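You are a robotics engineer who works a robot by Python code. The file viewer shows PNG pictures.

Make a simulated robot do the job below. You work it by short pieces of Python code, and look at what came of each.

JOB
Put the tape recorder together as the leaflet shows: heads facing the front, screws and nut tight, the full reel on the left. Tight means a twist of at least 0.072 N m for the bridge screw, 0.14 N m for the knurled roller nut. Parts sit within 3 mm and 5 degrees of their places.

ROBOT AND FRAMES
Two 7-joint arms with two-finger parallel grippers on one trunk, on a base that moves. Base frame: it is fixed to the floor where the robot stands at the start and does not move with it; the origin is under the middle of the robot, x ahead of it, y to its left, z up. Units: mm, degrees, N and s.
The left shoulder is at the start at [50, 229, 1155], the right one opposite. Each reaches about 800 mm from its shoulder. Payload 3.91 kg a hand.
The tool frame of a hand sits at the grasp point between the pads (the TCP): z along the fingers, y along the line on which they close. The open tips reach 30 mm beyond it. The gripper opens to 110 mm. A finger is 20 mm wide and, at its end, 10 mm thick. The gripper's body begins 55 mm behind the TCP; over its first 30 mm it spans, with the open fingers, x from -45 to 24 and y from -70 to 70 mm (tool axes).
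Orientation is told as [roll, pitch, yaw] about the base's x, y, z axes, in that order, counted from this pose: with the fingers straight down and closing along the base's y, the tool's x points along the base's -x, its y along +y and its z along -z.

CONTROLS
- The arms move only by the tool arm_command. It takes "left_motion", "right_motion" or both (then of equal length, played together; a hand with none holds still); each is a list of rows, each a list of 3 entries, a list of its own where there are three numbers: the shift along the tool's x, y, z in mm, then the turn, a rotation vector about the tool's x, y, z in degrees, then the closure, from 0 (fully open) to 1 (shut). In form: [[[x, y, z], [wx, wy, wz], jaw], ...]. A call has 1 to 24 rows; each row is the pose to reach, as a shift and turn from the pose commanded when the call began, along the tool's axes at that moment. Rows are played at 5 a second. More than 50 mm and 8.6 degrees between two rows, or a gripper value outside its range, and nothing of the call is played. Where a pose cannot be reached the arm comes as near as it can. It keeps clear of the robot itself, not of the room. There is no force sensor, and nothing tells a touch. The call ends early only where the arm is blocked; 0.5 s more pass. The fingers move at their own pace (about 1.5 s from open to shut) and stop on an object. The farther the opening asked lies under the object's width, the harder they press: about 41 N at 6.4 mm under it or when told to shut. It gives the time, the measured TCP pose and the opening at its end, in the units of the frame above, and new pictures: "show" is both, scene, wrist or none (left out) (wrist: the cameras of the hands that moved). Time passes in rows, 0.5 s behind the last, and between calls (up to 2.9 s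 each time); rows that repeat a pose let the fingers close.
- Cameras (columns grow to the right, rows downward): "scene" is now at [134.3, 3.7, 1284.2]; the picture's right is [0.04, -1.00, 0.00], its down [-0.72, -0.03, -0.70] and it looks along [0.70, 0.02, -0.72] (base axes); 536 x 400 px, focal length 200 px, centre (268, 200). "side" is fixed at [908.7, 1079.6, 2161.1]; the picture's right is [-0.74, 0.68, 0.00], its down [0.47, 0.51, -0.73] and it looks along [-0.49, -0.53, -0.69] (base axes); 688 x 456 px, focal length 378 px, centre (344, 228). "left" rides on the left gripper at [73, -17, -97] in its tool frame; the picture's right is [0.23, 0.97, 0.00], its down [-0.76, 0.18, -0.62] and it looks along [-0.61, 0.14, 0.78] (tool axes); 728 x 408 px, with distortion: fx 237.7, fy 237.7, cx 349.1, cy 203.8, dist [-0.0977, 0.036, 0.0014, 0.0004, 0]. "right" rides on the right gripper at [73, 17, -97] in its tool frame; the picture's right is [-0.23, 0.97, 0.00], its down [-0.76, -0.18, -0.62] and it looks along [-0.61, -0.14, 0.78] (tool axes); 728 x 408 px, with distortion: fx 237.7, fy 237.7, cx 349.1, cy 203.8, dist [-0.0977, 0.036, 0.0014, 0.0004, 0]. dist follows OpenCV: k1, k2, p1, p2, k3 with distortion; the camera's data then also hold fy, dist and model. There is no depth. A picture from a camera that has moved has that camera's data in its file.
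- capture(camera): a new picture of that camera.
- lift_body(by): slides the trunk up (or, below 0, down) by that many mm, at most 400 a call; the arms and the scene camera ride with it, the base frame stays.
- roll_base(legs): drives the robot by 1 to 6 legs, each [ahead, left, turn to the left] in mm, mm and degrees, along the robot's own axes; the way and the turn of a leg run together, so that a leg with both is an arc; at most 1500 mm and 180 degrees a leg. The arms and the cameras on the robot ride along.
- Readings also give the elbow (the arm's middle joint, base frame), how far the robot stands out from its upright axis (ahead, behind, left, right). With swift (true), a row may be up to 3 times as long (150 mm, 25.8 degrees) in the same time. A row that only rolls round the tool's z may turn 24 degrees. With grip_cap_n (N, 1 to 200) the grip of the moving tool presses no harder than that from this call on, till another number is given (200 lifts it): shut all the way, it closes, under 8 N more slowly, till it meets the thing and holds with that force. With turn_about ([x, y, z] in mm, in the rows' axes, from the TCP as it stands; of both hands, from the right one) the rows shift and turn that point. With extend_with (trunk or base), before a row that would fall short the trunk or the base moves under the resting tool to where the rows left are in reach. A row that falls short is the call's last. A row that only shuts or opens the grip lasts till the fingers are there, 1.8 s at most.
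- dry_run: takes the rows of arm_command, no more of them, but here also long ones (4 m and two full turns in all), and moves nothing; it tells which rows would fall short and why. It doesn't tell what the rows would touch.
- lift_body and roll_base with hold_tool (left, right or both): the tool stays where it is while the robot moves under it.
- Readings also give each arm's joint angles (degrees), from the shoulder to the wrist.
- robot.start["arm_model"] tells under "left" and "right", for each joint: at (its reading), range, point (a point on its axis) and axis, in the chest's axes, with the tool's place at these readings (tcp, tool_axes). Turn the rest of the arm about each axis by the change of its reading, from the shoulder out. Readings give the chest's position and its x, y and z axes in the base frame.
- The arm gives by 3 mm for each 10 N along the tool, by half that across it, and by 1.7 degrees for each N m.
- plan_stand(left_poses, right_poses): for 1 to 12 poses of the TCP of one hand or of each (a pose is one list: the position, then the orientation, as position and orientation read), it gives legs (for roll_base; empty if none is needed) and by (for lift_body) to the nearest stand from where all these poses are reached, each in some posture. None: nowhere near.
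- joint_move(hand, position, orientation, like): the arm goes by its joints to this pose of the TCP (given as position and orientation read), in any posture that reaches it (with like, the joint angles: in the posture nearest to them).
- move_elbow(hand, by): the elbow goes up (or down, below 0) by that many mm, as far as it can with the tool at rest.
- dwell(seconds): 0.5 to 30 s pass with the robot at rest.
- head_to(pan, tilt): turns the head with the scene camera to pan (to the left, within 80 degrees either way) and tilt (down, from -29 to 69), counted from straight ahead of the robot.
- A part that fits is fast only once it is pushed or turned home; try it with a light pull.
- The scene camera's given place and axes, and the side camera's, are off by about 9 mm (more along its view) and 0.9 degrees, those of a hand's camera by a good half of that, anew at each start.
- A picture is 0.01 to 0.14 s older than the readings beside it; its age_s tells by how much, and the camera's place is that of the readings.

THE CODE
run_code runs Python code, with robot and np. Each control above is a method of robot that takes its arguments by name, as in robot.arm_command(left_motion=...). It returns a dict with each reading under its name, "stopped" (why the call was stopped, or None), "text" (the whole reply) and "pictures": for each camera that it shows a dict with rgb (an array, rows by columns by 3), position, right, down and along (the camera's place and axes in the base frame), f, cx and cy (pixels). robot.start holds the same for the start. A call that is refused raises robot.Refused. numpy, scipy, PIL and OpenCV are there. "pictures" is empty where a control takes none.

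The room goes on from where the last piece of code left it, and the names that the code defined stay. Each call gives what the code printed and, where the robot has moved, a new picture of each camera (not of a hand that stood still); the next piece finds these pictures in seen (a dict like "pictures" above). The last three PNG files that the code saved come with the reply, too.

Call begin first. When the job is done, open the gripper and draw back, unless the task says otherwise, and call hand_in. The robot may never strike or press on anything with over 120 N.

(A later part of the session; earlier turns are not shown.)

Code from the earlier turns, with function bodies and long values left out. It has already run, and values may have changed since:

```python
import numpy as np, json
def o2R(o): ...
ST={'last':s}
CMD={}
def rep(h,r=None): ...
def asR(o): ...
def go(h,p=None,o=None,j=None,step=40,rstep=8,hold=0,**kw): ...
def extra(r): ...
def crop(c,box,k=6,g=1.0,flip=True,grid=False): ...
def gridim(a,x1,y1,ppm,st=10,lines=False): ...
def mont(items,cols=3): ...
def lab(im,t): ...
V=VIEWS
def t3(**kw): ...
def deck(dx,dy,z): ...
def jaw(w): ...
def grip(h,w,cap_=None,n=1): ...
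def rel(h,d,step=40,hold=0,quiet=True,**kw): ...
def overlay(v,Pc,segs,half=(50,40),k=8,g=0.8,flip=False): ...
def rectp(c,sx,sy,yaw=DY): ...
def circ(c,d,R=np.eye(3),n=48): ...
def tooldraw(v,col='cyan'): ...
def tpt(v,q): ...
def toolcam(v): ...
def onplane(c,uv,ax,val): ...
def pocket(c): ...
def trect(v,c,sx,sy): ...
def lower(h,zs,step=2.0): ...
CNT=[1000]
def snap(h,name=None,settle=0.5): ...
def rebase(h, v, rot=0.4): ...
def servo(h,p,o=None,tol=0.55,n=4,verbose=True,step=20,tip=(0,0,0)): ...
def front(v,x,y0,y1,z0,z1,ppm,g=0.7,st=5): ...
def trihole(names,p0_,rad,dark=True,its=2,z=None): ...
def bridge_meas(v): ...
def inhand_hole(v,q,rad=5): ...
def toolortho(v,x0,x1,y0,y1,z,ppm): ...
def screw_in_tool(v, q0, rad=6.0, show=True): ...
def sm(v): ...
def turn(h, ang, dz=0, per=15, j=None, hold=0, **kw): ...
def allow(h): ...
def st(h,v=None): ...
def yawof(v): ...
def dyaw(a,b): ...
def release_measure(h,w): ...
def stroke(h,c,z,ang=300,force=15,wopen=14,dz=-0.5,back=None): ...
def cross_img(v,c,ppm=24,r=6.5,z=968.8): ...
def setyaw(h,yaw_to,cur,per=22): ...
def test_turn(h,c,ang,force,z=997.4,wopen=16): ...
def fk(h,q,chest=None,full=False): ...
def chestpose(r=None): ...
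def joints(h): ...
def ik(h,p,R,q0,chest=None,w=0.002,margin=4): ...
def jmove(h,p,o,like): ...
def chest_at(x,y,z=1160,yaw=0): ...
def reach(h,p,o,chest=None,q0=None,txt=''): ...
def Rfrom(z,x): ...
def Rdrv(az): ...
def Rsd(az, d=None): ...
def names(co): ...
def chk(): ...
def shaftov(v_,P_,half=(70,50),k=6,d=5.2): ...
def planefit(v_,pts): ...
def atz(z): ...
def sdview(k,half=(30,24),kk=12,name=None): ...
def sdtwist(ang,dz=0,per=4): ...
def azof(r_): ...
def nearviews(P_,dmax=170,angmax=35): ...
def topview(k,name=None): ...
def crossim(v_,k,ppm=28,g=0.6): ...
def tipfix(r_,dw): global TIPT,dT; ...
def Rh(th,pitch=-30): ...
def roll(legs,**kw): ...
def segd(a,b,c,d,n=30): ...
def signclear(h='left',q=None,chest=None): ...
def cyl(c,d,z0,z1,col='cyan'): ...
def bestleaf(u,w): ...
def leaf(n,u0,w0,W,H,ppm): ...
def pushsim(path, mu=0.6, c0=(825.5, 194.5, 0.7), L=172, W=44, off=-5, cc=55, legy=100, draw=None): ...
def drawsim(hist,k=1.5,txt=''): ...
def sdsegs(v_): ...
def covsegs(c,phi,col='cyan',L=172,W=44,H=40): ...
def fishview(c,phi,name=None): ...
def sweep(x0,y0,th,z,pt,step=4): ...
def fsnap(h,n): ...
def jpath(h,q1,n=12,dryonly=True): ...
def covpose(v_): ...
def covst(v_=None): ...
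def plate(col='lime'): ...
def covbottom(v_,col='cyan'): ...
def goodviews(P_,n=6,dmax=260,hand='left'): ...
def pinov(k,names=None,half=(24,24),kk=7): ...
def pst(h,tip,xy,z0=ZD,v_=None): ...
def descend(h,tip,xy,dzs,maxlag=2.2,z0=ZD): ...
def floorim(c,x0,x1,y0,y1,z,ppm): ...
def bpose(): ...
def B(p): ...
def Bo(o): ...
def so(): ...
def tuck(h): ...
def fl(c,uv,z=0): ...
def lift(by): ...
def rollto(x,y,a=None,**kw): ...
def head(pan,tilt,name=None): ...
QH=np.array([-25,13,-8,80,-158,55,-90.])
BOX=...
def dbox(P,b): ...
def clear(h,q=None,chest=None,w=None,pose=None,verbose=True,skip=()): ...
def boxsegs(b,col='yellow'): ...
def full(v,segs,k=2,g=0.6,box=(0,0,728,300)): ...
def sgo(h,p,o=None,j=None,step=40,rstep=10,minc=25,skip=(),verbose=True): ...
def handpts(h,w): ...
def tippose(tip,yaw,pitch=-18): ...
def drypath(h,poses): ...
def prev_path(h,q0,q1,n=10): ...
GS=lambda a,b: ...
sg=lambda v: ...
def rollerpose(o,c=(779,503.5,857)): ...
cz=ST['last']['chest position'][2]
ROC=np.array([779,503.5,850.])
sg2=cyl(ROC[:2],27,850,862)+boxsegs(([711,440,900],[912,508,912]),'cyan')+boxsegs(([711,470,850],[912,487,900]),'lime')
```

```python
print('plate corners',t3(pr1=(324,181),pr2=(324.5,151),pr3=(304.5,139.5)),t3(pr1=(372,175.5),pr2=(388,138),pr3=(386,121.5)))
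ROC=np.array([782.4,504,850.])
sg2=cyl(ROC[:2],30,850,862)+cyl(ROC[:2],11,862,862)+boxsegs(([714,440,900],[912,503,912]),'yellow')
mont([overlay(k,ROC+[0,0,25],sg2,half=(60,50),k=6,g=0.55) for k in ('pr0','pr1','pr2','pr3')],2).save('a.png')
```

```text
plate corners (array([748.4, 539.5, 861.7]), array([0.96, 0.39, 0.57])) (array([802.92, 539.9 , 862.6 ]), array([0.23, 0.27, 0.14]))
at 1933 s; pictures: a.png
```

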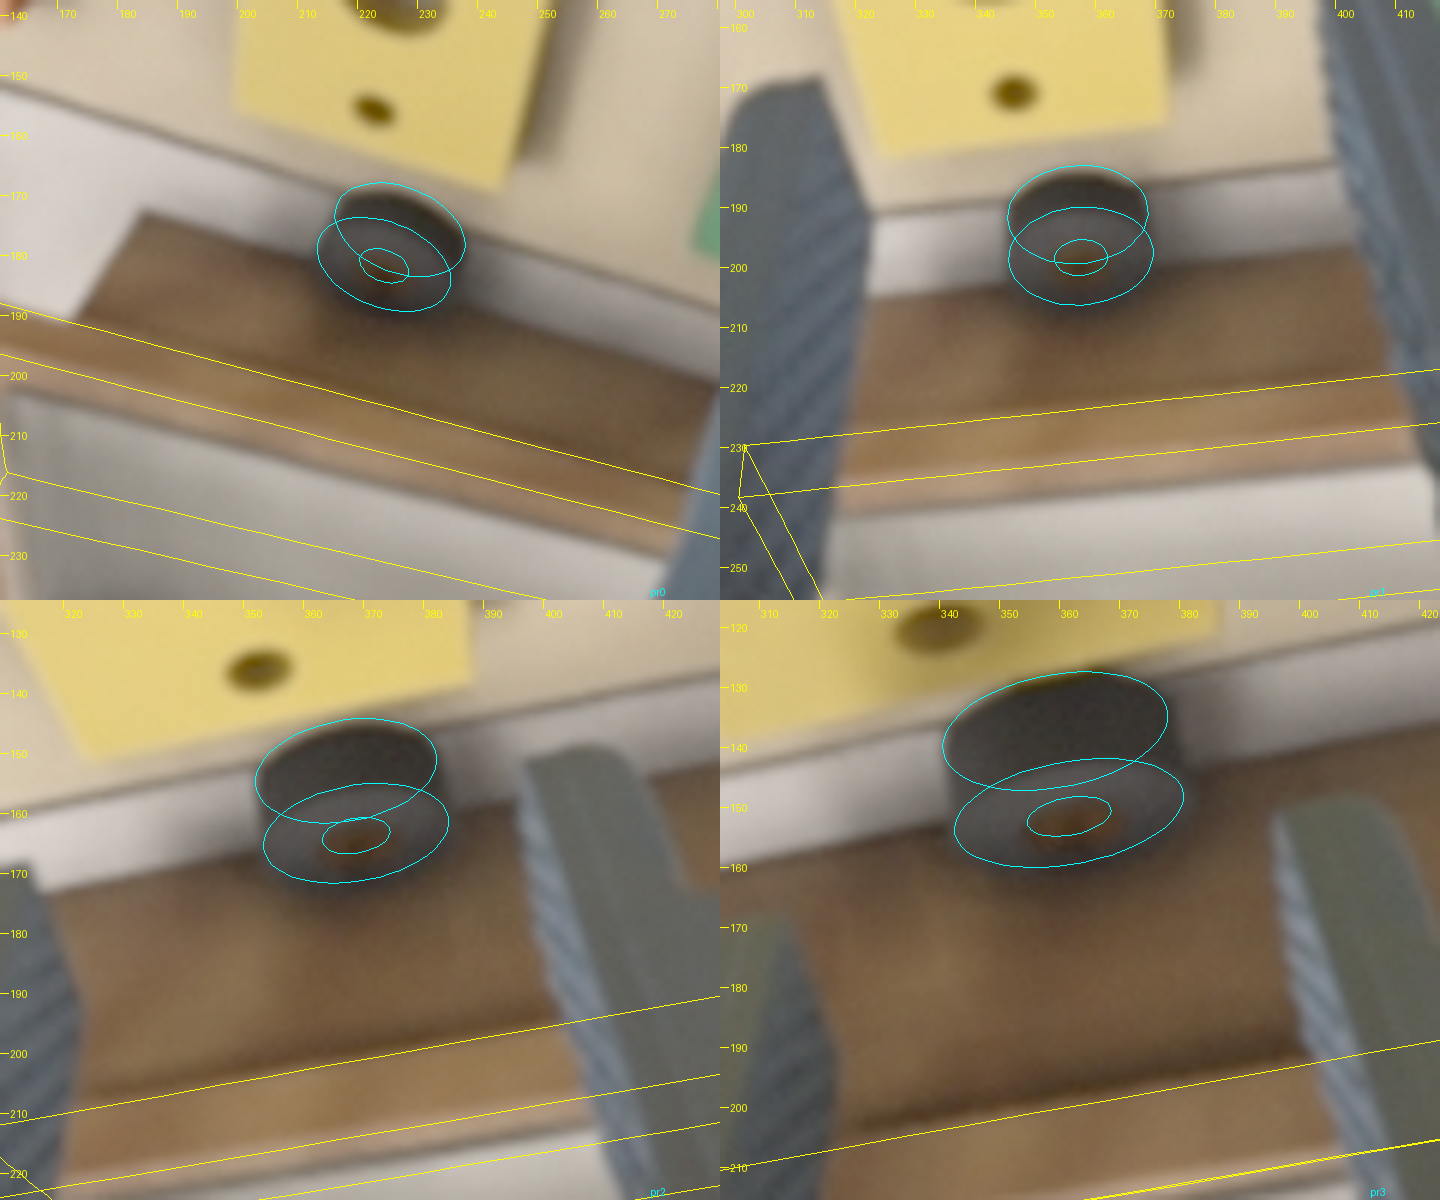

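```python
BOX['shelf']=([711,63,900],[912,503,912]); BOX['plates']=([640,539,850],[925,850,863])
RS=[('fing','ours'),('fing','top'),('fing','sleg')]
def fservo(h,p,o=None,n=3,tol=0.7,step=10):
    p=np.array(p,float); go(h,p+FOFF.get(h,0),o,quiet=True,step=step)
    for i in range(n):
        v=fsnap(h,f'f{CNT[0]}'); CNT[0]+=1; e=v['T'][0]-p; print('  err',np.round(e,2))
        if np.abs(e).max()<tol or i==n-1: break
        d=-np.round(e); d[np.abs(e)<tol]=0; go(h,CMD[h][0]+d,quiet=True,step=step)
    FOFF[h]=CMD[h][0]-p; return v
FOFF={}
v=fservo('right',[782.4,531,898.6],[0,-38,-90]); clear('right',skip=RS)
a=overlay(v,ROC+[0,0,15],cyl([782.4,503],30,850,863),half=(70,50),k=5,g=0.55)
v=fservo('right',[782.4,518.5,882.6],[0,-38,-90],step=4); clear('right',skip=RS)
b=overlay(v,ROC+[0,0,15],cyl([782.4,503],30,850,863),half=(70,50),k=5,g=0.55)
mont([a,b],2).save('a.png')
```

```text
err [0.19 0.47 0.46]
  clear [(14, 'fing', 'shelf'), (17, 'fing', 'plates'), (23, 'fing', 'leaf0'), (23, 'fing', 'leaf1'), (23, 'fing', 'leaf2'), (28, 'body', 'leaf0')] elbow [ 992.  849. 1130.]
  err [1.88 0.58 0.59]
  err [-1.13  0.52  1.61]
  err [-0.04  1.04 -1.52]
  clear [(16, 'fing', 'plates'), (16, 'fing', 'shelf'), (17, 'body', 'leaf0'), (17, 'body', 'leaf1'), (17, 'body', 'leaf2'), (27, 'fing', 'leaf0')] elbow [ 988.  837. 1121.]
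at 1939 s; pictures: scene, right, side, a.png
```

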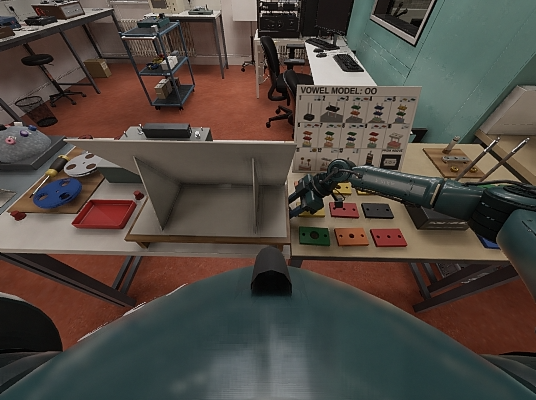

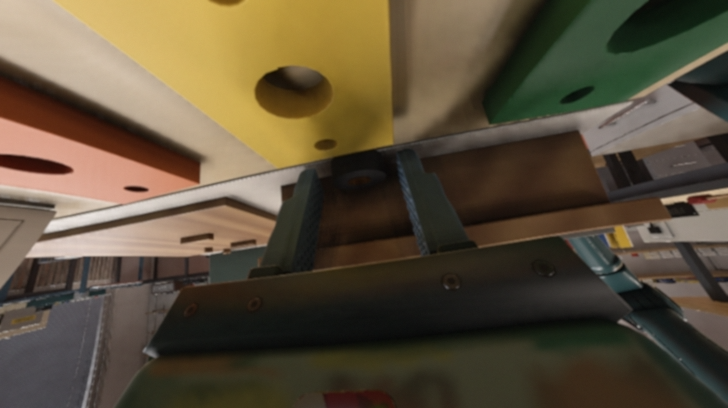

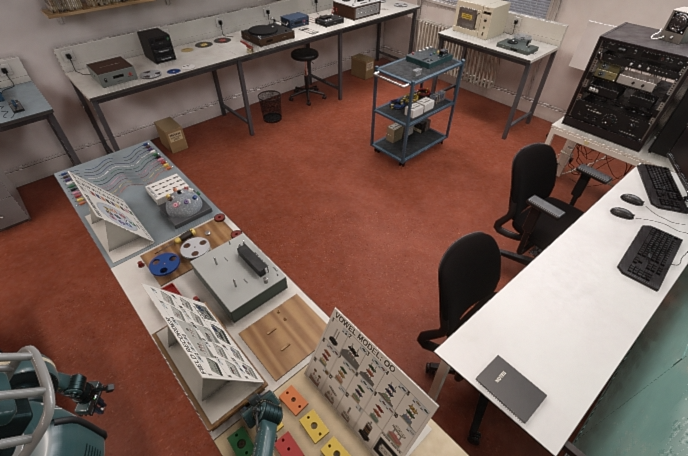

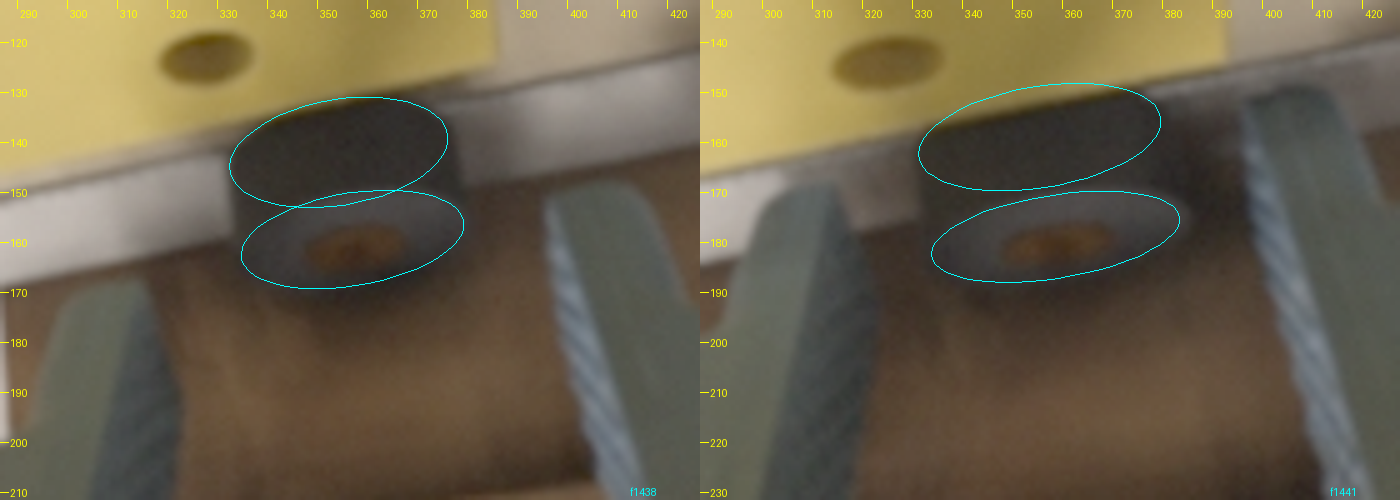

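```python
grip('right',0,20,3); rep('right'); v=fsnap('right','pr4'); ROGRIP=(v['T'][0].copy(),v['T'][1].copy())
go('right',CMD['right'][0]+[0,3,8],step=3,quiet=True)
go('right',CMD['right'][0]+[0,35,35],step=8,quiet=False); v=fsnap('right','pr5'); clear('right')
sgo('right',[800,640,1000],[0,-25,-88]); v=fsnap('right','pr6')
mont([lab(crop(V[k],(280,110,440,230),3,0.55,False,10),k) for k in ('pr4','pr5','pr6')],3).save('a.png')
```

```text
right t=1940.4 p=[782.3 520.  880.7] o=[  0.  -37.9 -90.1] open=30.1 err=[0.9 1.5 0.1] rerr=[ 0.1 -0.  -0.1] stop=None
right t=1943.7 p=[781.7 556.7 924.8] o=[  0.  -37.9 -90.1] open=30.1 err=[0.3 0.2 1.2] rerr=[ 0.1 -0.  -0.1] stop=None
  clear [(28, 'fing', 'shelf'), (30, 'fing', 'leaf0'), (30, 'fing', 'leaf1'), (30, 'fing', 'leaf2'), (30, 'fing', 'plates'), (41, 'fing', 'top')] elbow [1002.  868. 1144.]
right t=1946.4 p=[ 801.   641.4 1001.6] o=[  0.1 -24.9 -88.2] open=30.1 err=[1.  1.4 1.6] rerr=[ 0.1  -0.09 -0.16] stop=None
   [ 81.2  53.5 -88.1  96.1 -75.9  69.8 126.5]  clear [(47, 'fore', 'rods'), (89, 'upper', 'rods'), (106, 'fing', 'plates'), (117, 'fing', 'top'), (118, 'fing', 'leaf0'), (118, 'fing', 'leaf1')] elbow [1030.  910. 1199.]
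at 1947 s; pictures: scene, right, side, a.png
```

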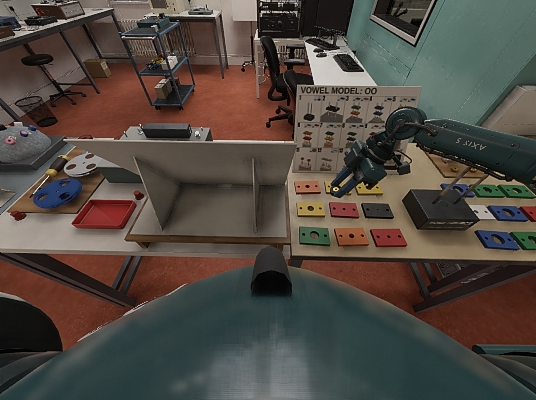

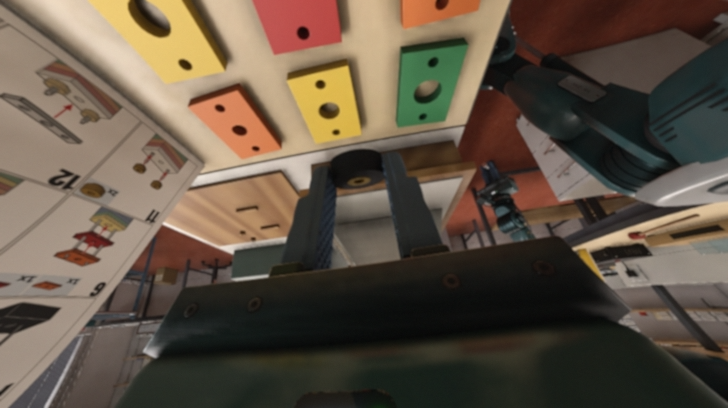

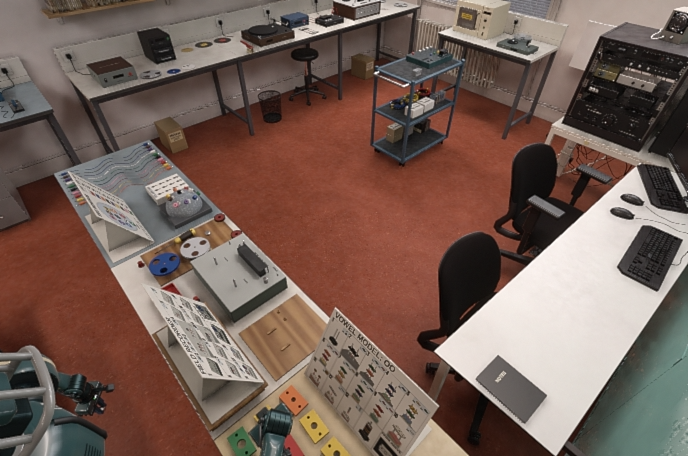

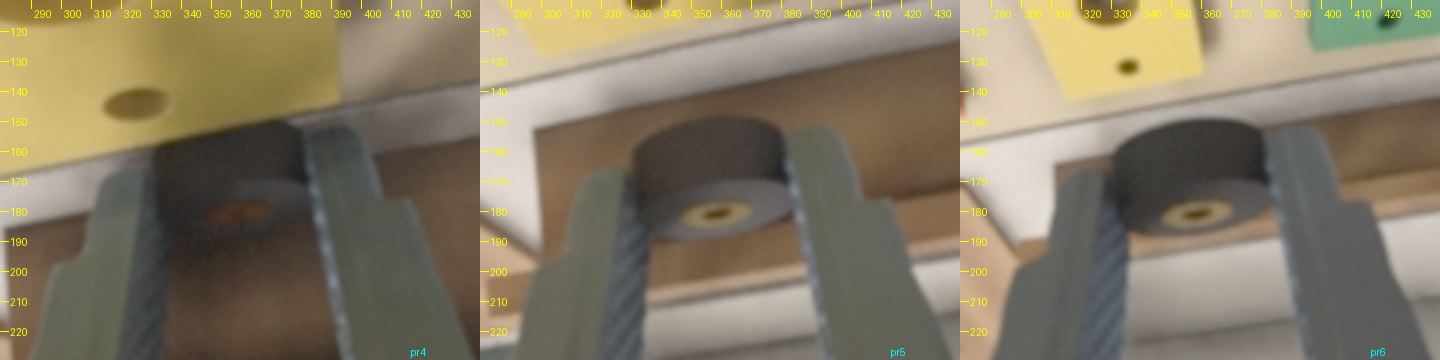

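```python
rollto(1325,440,180); clear('right')
sgo('right',[920,700,1020],[0,-10,-50],rstep=15)
sgo('right',B([320,-300,1020]),Bo([0,0,-150]),rstep=15)
sgo('right',B([250,-330,900]),Bo([0,0,-100]),rstep=15)
lift(40); cz=ST['last']['chest position'][2]
sgo('right',B([180,-350,cz-560]),Bo([0,0,-90]))
for i in range(5):
    if joints('right')[2]<-15:
        r=robot.move_elbow(hand='right',by=-40); ST['last']=r; print(extra(r),joints('right'),r['right_elbow'])
for h in ('left','right'):
    q0=joints(h); print(h,q0,min(clear(h,q0+(QH-q0)*k/8,verbose=False)[0] for k in range(9)))
```

```text
None []
stands out [536.0, 295.0, 558.0, 529.0] base [1322.8, 443.5, 180.0] chest [1323.2, 440.7, 1230.1]
  clear [(78, 'fore', 'rods'), (106, 'fing', 'plates'), (114, 'fing', 'leaf0'), (114, 'fing', 'leaf1'), (114, 'fing', 'leaf2'), (117, 'body', 'leaf1')] elbow [1075.  907. 1200.]
right t=1951.0 p=[ 917.9  700.5 1021. ] o=[  0.  -10.3 -49.9] open=30.1 err=[-2.1  0.5  1. ] rerr=[-0.23 -0.19  0.1 ] stop=None
   [ 85.8  62.2 -89.2 110.1 -82.6  86.6  97.4]  clear [(97, 'fore', 'rods'), (109, 'cam', 'rods'), (124, 'fing', 'plates'), (127, 'body', 'leaf2'), (127, 'body', 'leaf1'), (135, 'fing', 'top')] elbow [1112.  935. 1218.]
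right t=1956.1 p=[1001.   743.8 1021.3] o=[ 0.  -0.1 30.1] open=30.1 err=[-2.1  0.3  1.3] rerr=[ 0.05 -0.09  0.1 ] stop=None
   [ 86.1  79.3 -89.9 132.3 -93.1  87.8  23. ]  clear [(138, 'fing', 'plates'), (143, 'fing', 'top'), (144, 'body', 'rods'), (154, 'fore', 'rods'), (166, 'wrist', 'rods'), (179, 'cam', 'rods')] elbow [1197.  971. 1223.]
right t=1959.6 p=[1071.3  773.4  897.9] o=[-0.1 -0.1 80. ] open=30.1 err=[-1.8 -0.1 -2.1] rerr=[ 0.08 -0.12 -0.  ] stop=None
   [  67.7   88.6 -102.4  135.7 -116.7   67.1  -27.5]  clear [(108, 'fing', 'top'), (117, 'body', 'plates'), (117, 'body', 'top'), (121, 'fing', 'plates'), (144, 'fing', 'apron'), (149, 'wrist', 'top')] elbow [1251.  979. 1214.]
None [] [-490.0, 13.0]
stands out [312.0, 295.0, 558.0, 601.0] base [1323.0, 443.5, 180.0] chest [1323.9, 439.8, 1268.1]
right t=1965.2 p=[1144.1  793.9  706.7] o=[ 0.   0.  90.3] open=30.1 err=[ 1.1  0.4 -1.4] rerr=[-0.   0.   0.3] stop=None
   [  41.7   65.  -118.5  101.9 -152.    34.2  -12. ]  clear [(135, 'body', 'top'), (154, 'fore', 'top'), (155, 'body', 'plates'), (156, 'wrist', 'top'), (164, 'body', 'apron'), (165, 'cam', 'top')] elbow [1184.  943. 1155.]
[] [  -6.2   64.2  -57.6  101.8 -146.6   45.1  -40.1] [1280.4, 941.9, 1121.8]
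[] [ -27.6   50.7  -24.4  101.7 -148.    55.   -60. ] [1350.2, 904.2, 1085.8]
[] [ -33.5   35.5   -6.8  102.  -152.3   63.4  -76.4] [1398.1, 845.8, 1045.3]
left [ -44.8   58.5  -21.7   94.1 -145.4   31.8  -11.2] (174.17521288155922, 'fore', 'ours')
right [ -33.5   35.5   -6.8  102.  -152.3   63.4  -76.4] (133.66915702973725, 'body', 'top')
at 1969 s; pictures: scene, right, left, side
```

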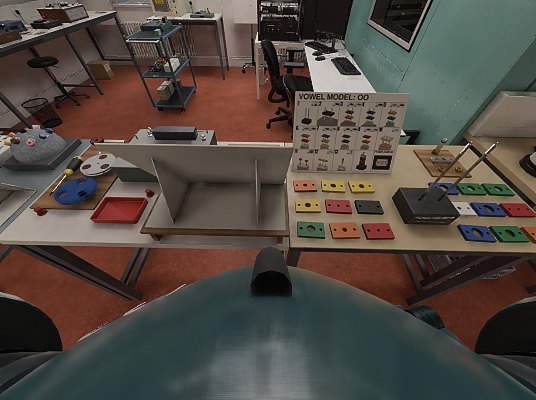

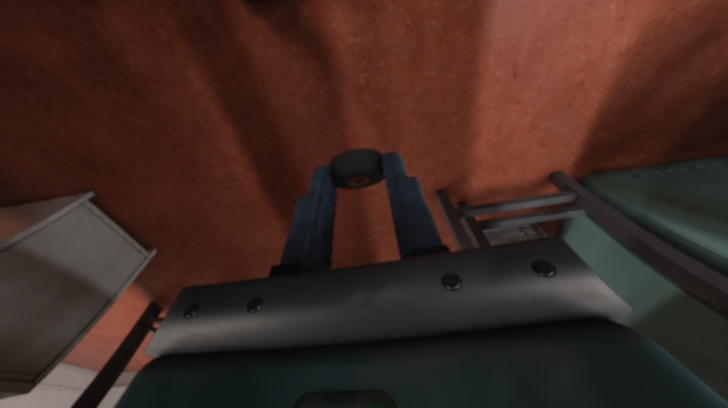

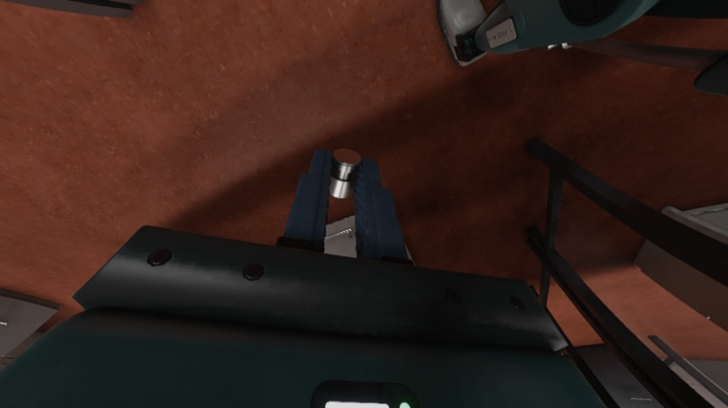

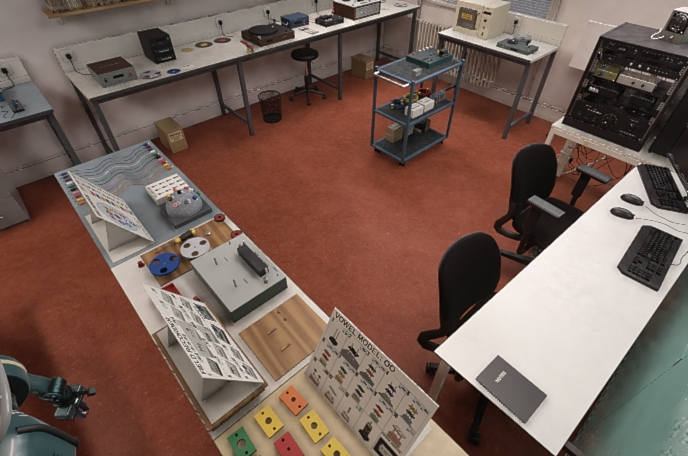

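```python
for h in ('left','right'):
    p,R=fk(h,QH); jmove(h,p,R,QH)
so()
rollto(1318,-450,180); rollto(1315,-1300,180); rollto(1310,-1835,180)
c=head(0,40,'h10')
gridim(floorim(c,-400,1400,-2800,-900,850,0.4),1400,-900,0.4,100).save('b.png')
```

```text
[]
left t=1971.7 p=[1159.3  198.1  606.2] o=[  1.9   9.7 -89.9] open=15.6 err=[-1.27 -0.36 -0.4 ] rerr=[ 0.25  0.07 -0.14] stop=None
[ -24.3   15.7  -11.4   79.6 -156.3   53.7  -87.2] [1381.1, 127.7, 986.7]
[]
right t=1973.0 p=[1161.7  681.7  608. ] o=[-2.   9.5 89.9] open=30.1 err=[ 0.26 -1.41 -0.19] rerr=[-0.06 -0.    0.27] stop=None
[ -24.5   16.4  -12.1   80.5 -156.1   54.1  -86.4] [1380.2, 752.5, 990.3]
stands out [295.0, 295.0, 368.0, 372.0] base [1323.1, 443.5, 180.0] chest [1323.3, 440.5, 1269.5]
None []
stands out [295.0, 295.0, 369.0, 372.0] base [1314.8, -451.0, 179.4] chest [1314.2, -451.0, 1269.2]
None []
stands out [295.0, 295.0, 369.0, 372.0] base [1305.9, -1315.0, 179.0] chest [1308.1, -1313.2, 1270.1]
None []
stands out [295.0, 295.0, 369.0, 372.0] base [1308.0, -1821.5, 179.6] chest [1309.5, -1824.7, 1268.8]
at 1995 s; pictures: scene, right, left, side, b.png
```

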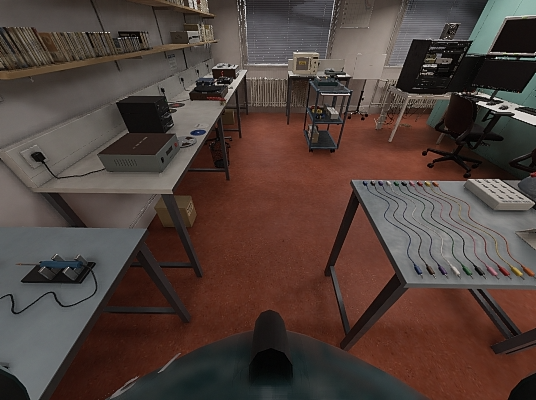

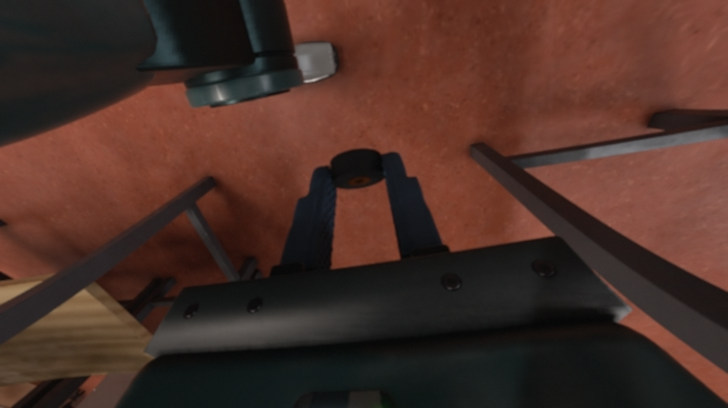

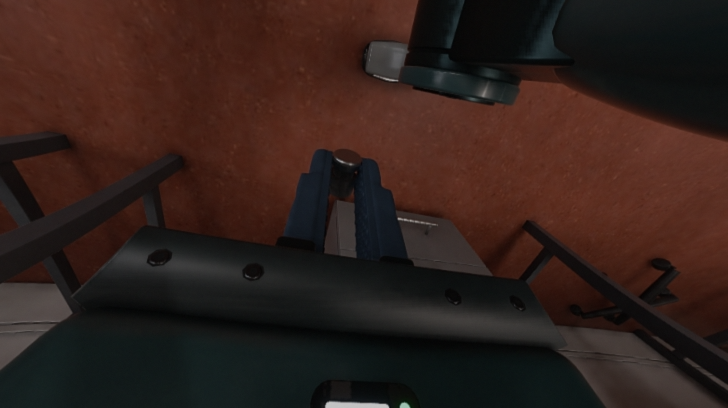

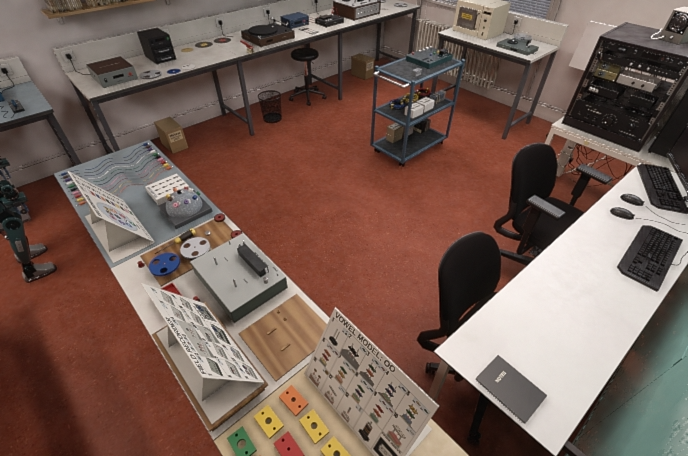

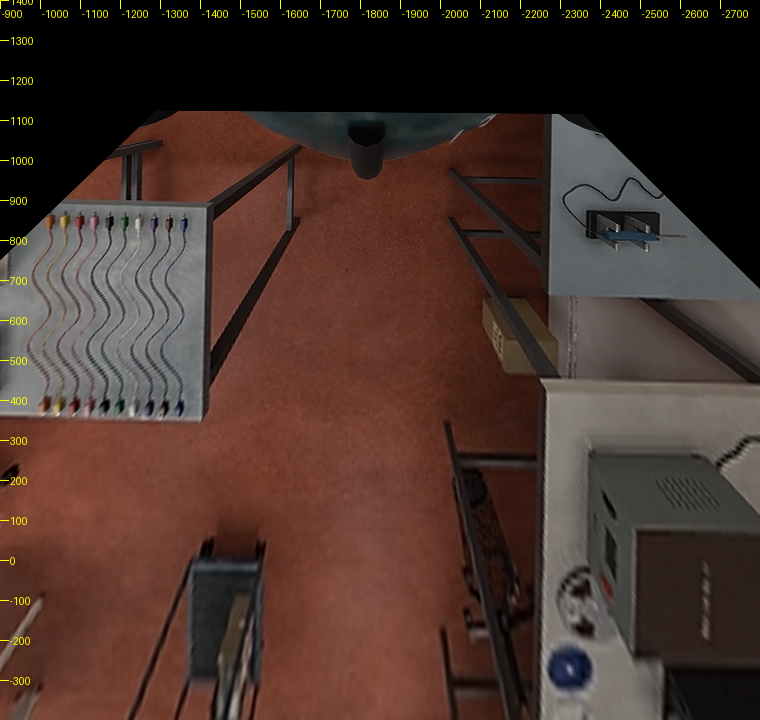

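```python
rollto(600,-1835,180); rollto(-220,-1830,180); rollto(-250,-1000,180)
rollto(-250,-1000,90); rollto(-250,-1000,0); rollto(-220,-100,0)
for h in ('left','right'): rep(h)
c=head(0,45,'h11')
```

```text
None []
stands out [295.0, 295.0, 368.0, 372.0] base [608.1, -1834.0, -180.0] chest [604.9, -1836.6, 1270.7]
None []
stands out [295.0, 295.0, 368.0, 372.0] base [-215.1, -1836.5, -179.6] chest [-214.9, -1838.1, 1268.9]
None []
stands out [295.0, 295.0, 369.0, 372.0] base [-246.2, -991.2, 179.5] chest [-248.5, -993.6, 1268.8]
None []
stands out [295.0, 295.0, 368.0, 372.0] base [-249.2, -1002.4, 91.5] chest [-252.9, -1001.9, 1269.2]
None []
stands out [295.0, 295.0, 368.0, 372.0] base [-248.7, -999.4, 0.8] chest [-253.0, -998.5, 1269.8]
None []
stands out [295.0, 295.0, 368.0, 372.0] base [-224.1, -87.8, -0.0] chest [-225.3, -90.8, 1270.3]
left t=2029.4 p=[-61.6 151.9 605.6] o=[ 1.9  9.6 90.2] open=15.6 err=[0. 0. 0.] rerr=[0. 0. 0.] stop=None
right t=2029.4 p=[ -62.  -332.7  607.5] o=[ -1.9   9.6 -90.2] open=30.1 err=[0. 0. 0.] rerr=[0. 0. 0.] stop=None
at 2030 s; pictures: scene, right, left, side
```

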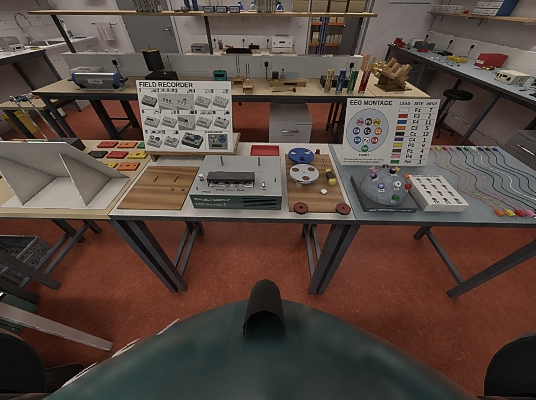

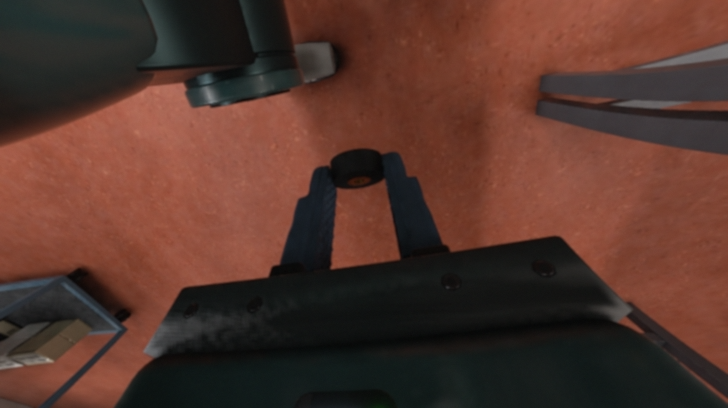

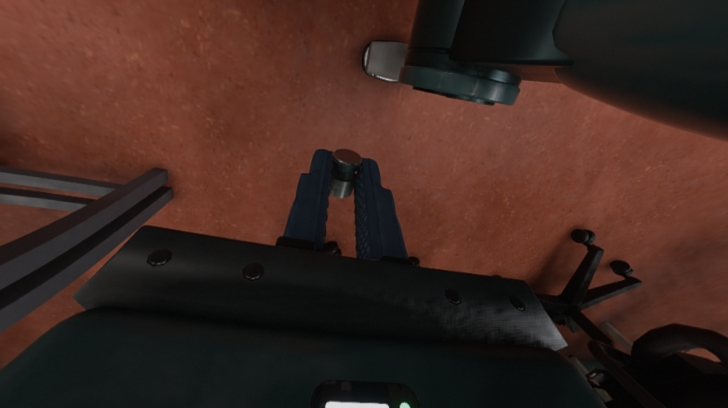

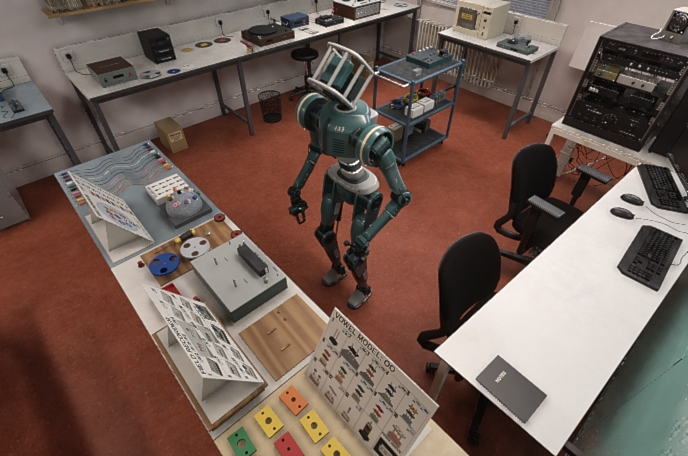

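```python
lift(-62)
QF=np.array([62,52,-94,118,-118,76,-65.])
for h in ('left','right'):
    q0=joints(h); print([np.round(fk(h,q0+(QF-q0)*k/4)[0]) for k in range(5)])
    p,R=fk(h,QF); jmove(h,p,R,QF)
go('left',B([372,230,1100]),Bo([0,0,60]),quiet=False); print(joints('left'))
go('right',B([372,-230,1100]),Bo([0,0,-60]),quiet=False); print(joints('right'))
rollto(28,0,0)
for h in ('left','right'): rep(h)
```

```text
None [] [-428.0, 75.0]
stands out [295.0, 295.0, 369.0, 372.0] base [-224.1, -87.7, 0.1] chest [-224.5, -89.6, 1207.2]
[array([-61., 153., 544.]), array([101.,  68., 641.]), array([155.,  25., 735.]), array([150.,  41., 795.]), array([121., 106., 837.])]
Traceback (most recent call last):
  File "code256", line 5, in <module>
    p,R=fk(h,QF); jmove(h,p,R,QF)
                  ~~~~~^^^^^^^^^^
  File "code85", line 4, in jmove
    R=asR(o); r=robot.joint_move(hand=h,position=[float(x) for x in p],orientation=[float(x) for x in R2o(R)],like=[float(x) for x in like]); ST['last']=r
                ~~~~~~~~~~~~~~~~^^^^^^^^^^^^^^^^^^^^^^^^^^^^^^^^^^^^^^^^^^^^^^^^^^^^^^^^^^^^^^^^^^^^^^^^^^^^^^^^^^^^^^^^^^^^^^^^^^^^^^^^^^^^
Refused: it found no way there; nothing moved
at 2032 s; pictures: scene, right, left, side
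```

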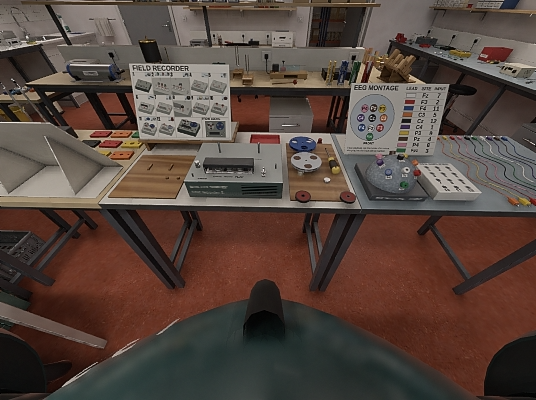

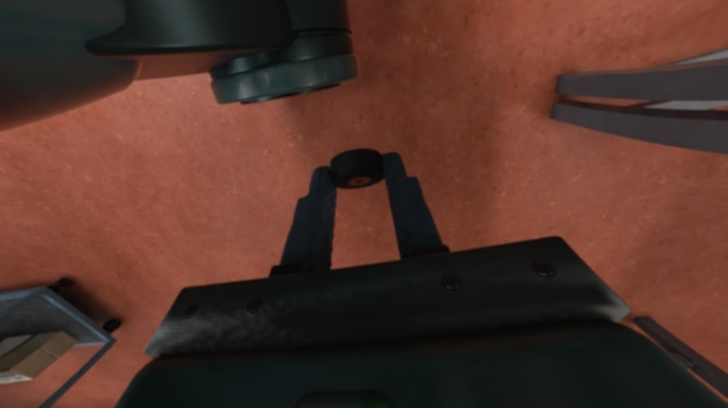

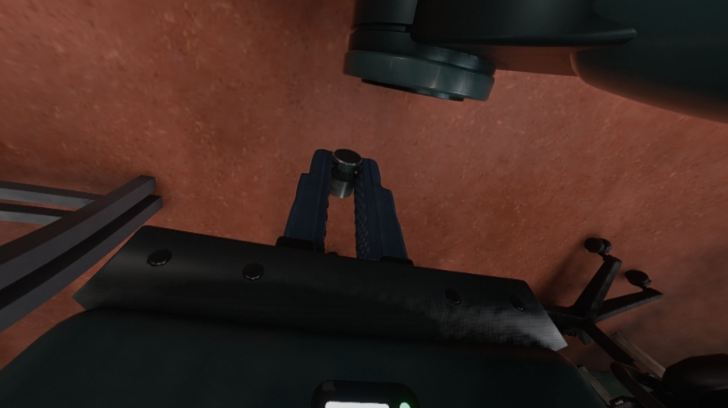

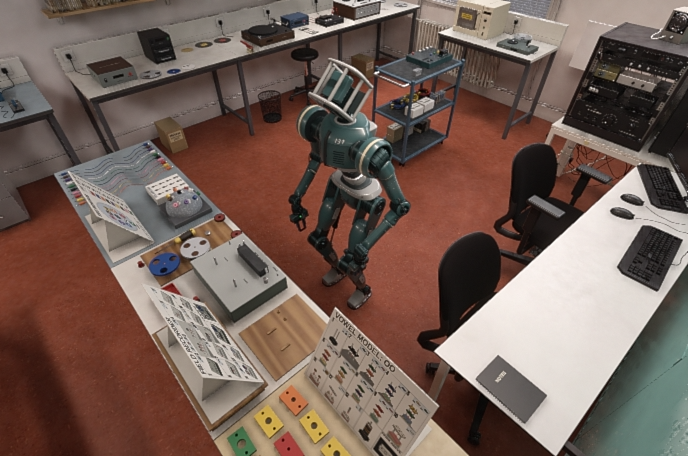

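```python
lift(60)
for h,s in (('left',1),('right',-1)):
    go(h,B([260,s*290,700]),Bo([0,0,s*80]),quiet=False); print(joints(h))
    go(h,B([350,s*230,880]),Bo([0,0,s*60]),quiet=False); print(joints(h),ST['last'][h+'_elbow'])
    for i in range(6):
        if joints(h)[0]<55:
            r=robot.move_elbow(hand=h,by=40); ST['last']=r; print(extra(r),joints(h),r[h+'_elbow'])
```

```text
None [] [-488.0, 15.0]
stands out [295.0, 295.0, 368.0, 372.0] base [-224.1, -87.7, 0.1] chest [-225.1, -89.5, 1267.8]
left t=2034.4 p=[ 33.8 202.8 701.3] o=[ 0.3  0.1 80.2] open=15.6 err=[-1.59  0.05  1.3 ] rerr=[-0.05  0.31  0.1 ] stop=None
[ -16.7   28.2  -15.4   96.7 -157.8   73.   -82.3]
left t=2036.1 p=[126.1 140.8 882.1] o=[ 0.  -0.3 59.9] open=15.6 err=[ 0.6  -2.11  2.1 ] rerr=[ 0.26 -0.15 -0.2 ] stop=None
[  13.9   41.7  -35.4  115.8 -137.9   99.1  -76.7] [-101.0, 336.0, 1038.9]
[] [  24.9   50.   -50.7  115.8 -130.3   90.6  -68.6] [-74.0, 363.0, 1082.5]
[] [  38.9   55.   -68.5  115.7 -124.7   82.5  -62.4] [-47.6, 381.2, 1123.1]
[] [  54.8   57.   -87.5  115.9 -120.    74.8  -57.3] [-22.0, 386.7, 1158.2]
[] [  69.3   55.9 -105.4  115.6 -116.6   67.1  -53.1] [2.3, 383.4, 1196.6]
right t=2041.4 p=[  35.8 -377.3  702.5] o=[ -0.1   0.2 -79.7] open=30.1 err=[-0.61 -0.05  2.5 ] rerr=[0.18 0.13 0.2 ] stop=None
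[ -15.7   29.5  -18.    96.8 -157.1   72.4  -80.3]
right t=2043.7 p=[ 124.  -317.4  878.5] o=[  0.1   0.1 -59.7] open=30.1 err=[-2.2  -0.31 -1.5 ] rerr=[ 0.14 -0.04  0.2 ] stop=None
[  14.2   41.4  -36.1  115.5 -137.9   98.6  -76.6] [-100.0, -513.3, 1038.0]
[] [  26.    49.9  -52.4  115.6 -130.    89.9  -68. ] [-71.2, -543.3, 1081.7]
[] [  39.4   54.5  -69.4  115.4 -124.6   82.   -62.3] [-45.1, -560.7, 1121.1]
[] [  54.3   56.2  -87.3  115.5 -120.1   74.7  -57.4] [-21.2, -565.1, 1159.6]
[] [  69.7   55.3 -105.8  115.6 -116.2   66.8  -52.9] [3.6, -560.5, 1194.3]
at 2048 s; pictures: scene, right, left, side
```

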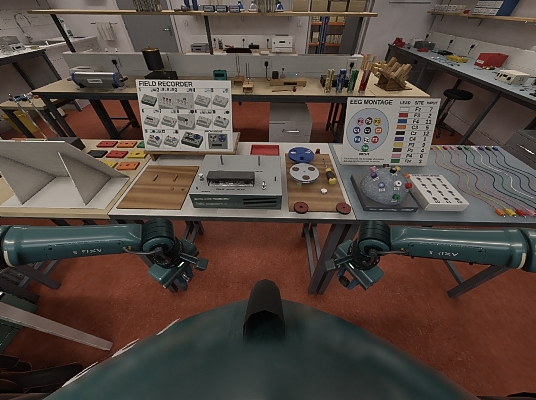

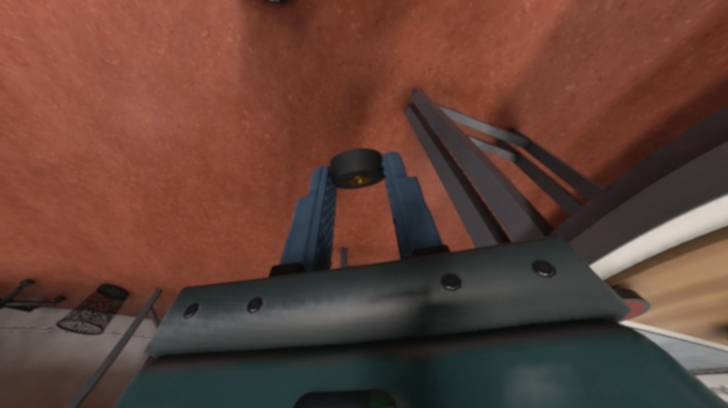

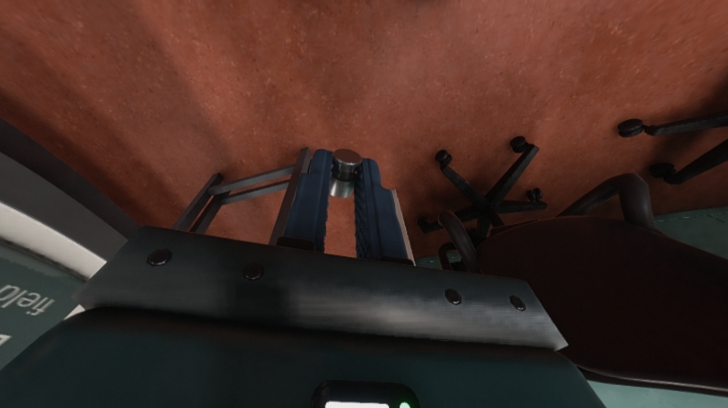

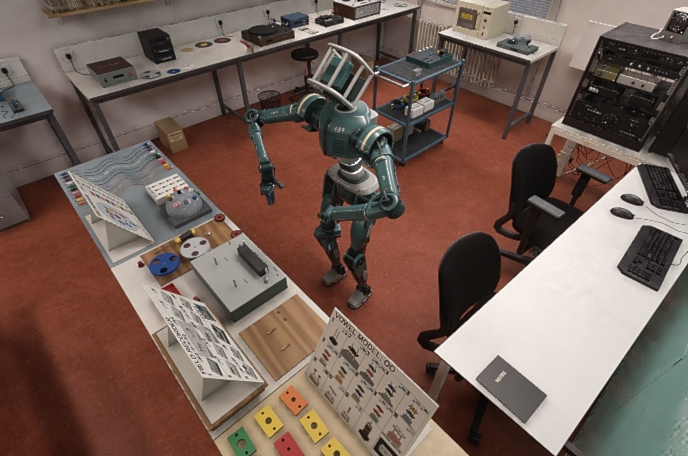

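```python
go('left',B([372,230,1150]),Bo([0,0,90]),quiet=False); print(joints('left'))
go('right',B([372,-260,1150]),Bo([0,0,-60]),quiet=False); print(joints('right'))
lift(-62); rollto(-100,0,0)
BOX['deck']=([401,-143,850],[662,192,933]); BOX['cover']=([443,-40,933],[486,132,972])
v=fsnap('left','gh0'); gridim(toolortho(v,-25,25,-25,25,25.5,14),25,25,14,5).save('a.png') if 0 else None
q=joints('left')
for p,R in [([330,150,1080],o2R([0,0,135])),([330,100,1060],o2R([0,0,180])),([330,80,1040],o2R([0,30,180])),([340,70,1020],o2R([0,60,180])),([350,60,1000],o2R([0,90,180])),([394,60,947],o2R([0,90,180]))]:
    q,e=ik('left',np.array(p,float),R,q,w=0.02); print(p,np.round(R[:,2],2),np.round(R[:,0],2),np.round(q),'%.1f'%e,end=''); clear('left',q,pose=(np.array(p,float),R))
```

```text
left t=2049.9 p=[ 148.2  144.1 1149.2] o=[ 0.   0.1 89.9] open=15.6 err=[ 0.7   1.15 -0.8 ] rerr=[-0.1 -0.  -0.2] stop=None
[ 94.9  60.5 -83.  122.6 -81.9  98.1 -27.2]
right t=2051.8 p=[ 143.9 -346.7 1149.8] o=[  0.1   0.1 -59.7] open=30.1 err=[-4.45  0.35 -0.2 ] rerr=[ 0.14 -0.04  0.2 ] stop=None
[ 97.4  64.8 -86.4 122.8 -81.7  96.8 -61.8]
None [] [-435.0, 68.0]
stands out [431.0, 295.0, 551.0, 563.0] base [-224.1, -87.7, 0.1] chest [-226.1, -90.3, 1216.6]
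None []
stands out [432.0, 295.0, 551.0, 563.0] base [-102.3, -1.6, -0.2] chest [-101.5, -2.4, 1217.2]
[330, 150, 1080] [ 0.  0. -1.] [ 0.71 -0.71  0.  ] [ 94.  41. -86. 108. -85.  96.  22.] 0.0  clear [(124, 'fing', 'cover'), (127, 'fing', 'deck'), (177, 'body', 'cover'), (189, 'wrist', 'cover'), (194, 'cam', 'cover'), (201, 'fing', 'ours')] elbow [ 194.  416. 1238.]
[330, 100, 1060] [ 0.  0. -1.] [ 1. -0.  0.] [ 93.  33. -88. 105. -86.  93.  72.] 0.0  clear [(114, 'fing', 'deck'), (118, 'fing', 'cover'), (168, 'body', 'cover'), (171, 'wrist', 'cover'), (174, 'cam', 'cover'), (182, 'fing', 'ours')] elbow [ 219.  379. 1234.]
[330, 80, 1040] [ 0.5  -0.   -0.87] [ 0.87 -0.    0.5 ] [  90.   33.  -93.  124. -121.   88.   92.] 0.0  clear [(97, 'fing', 'deck'), (100, 'fing', 'cover'), (163, 'fing', 'ours'), (175, 'body', 'cover'), (177, 'wrist', 'cover'), (180, 'wrist', 'deck')] elbow [ 219.  380. 1218.]
[340, 70, 1020] [ 0.87 -0.   -0.5 ] [ 0.5  -0.    0.87] [  94.   25. -117.  130. -160.   93.  117.] 0.0  clear [(74, 'fing', 'deck'), (82, 'fing', 'cover'), (146, 'fing', 'ours'), (151, 'body', 'deck'), (153, 'wrist', 'deck'), (165, 'wrist', 'cover')] elbow [ 237.  342. 1228.]
[350, 60, 1000] [ 1. -0. -0.] [ 0. -0.  1.] [ 102.   -6. -143.  118. -160.  111.  152.] 24.3  clear [(60, 'fing', 'deck'), (65, 'fing', 'cover'), (108, 'body', 'deck'), (117, 'wrist', 'deck'), (132, 'body', 'ours'), (140, 'fing', 'ours')] elbow [ 253.  184. 1263.]
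[394, 60, 947] [ 1. -0. -0.] [ 0. -0.  1.] [  94.   -5. -143.  104. -160.  103.  148.] 41.9  clear [(4, 'fing', 'deck'), (18, 'fing', 'cover'), (60, 'wrist', 'deck'), (62, 'body', 'deck'), (63, 'body', 'ours'), (78, 'wrist', 'ours')] elbow [ 257.  187. 1223.]
at 2055 s; pictures: scene, right, left, side
```

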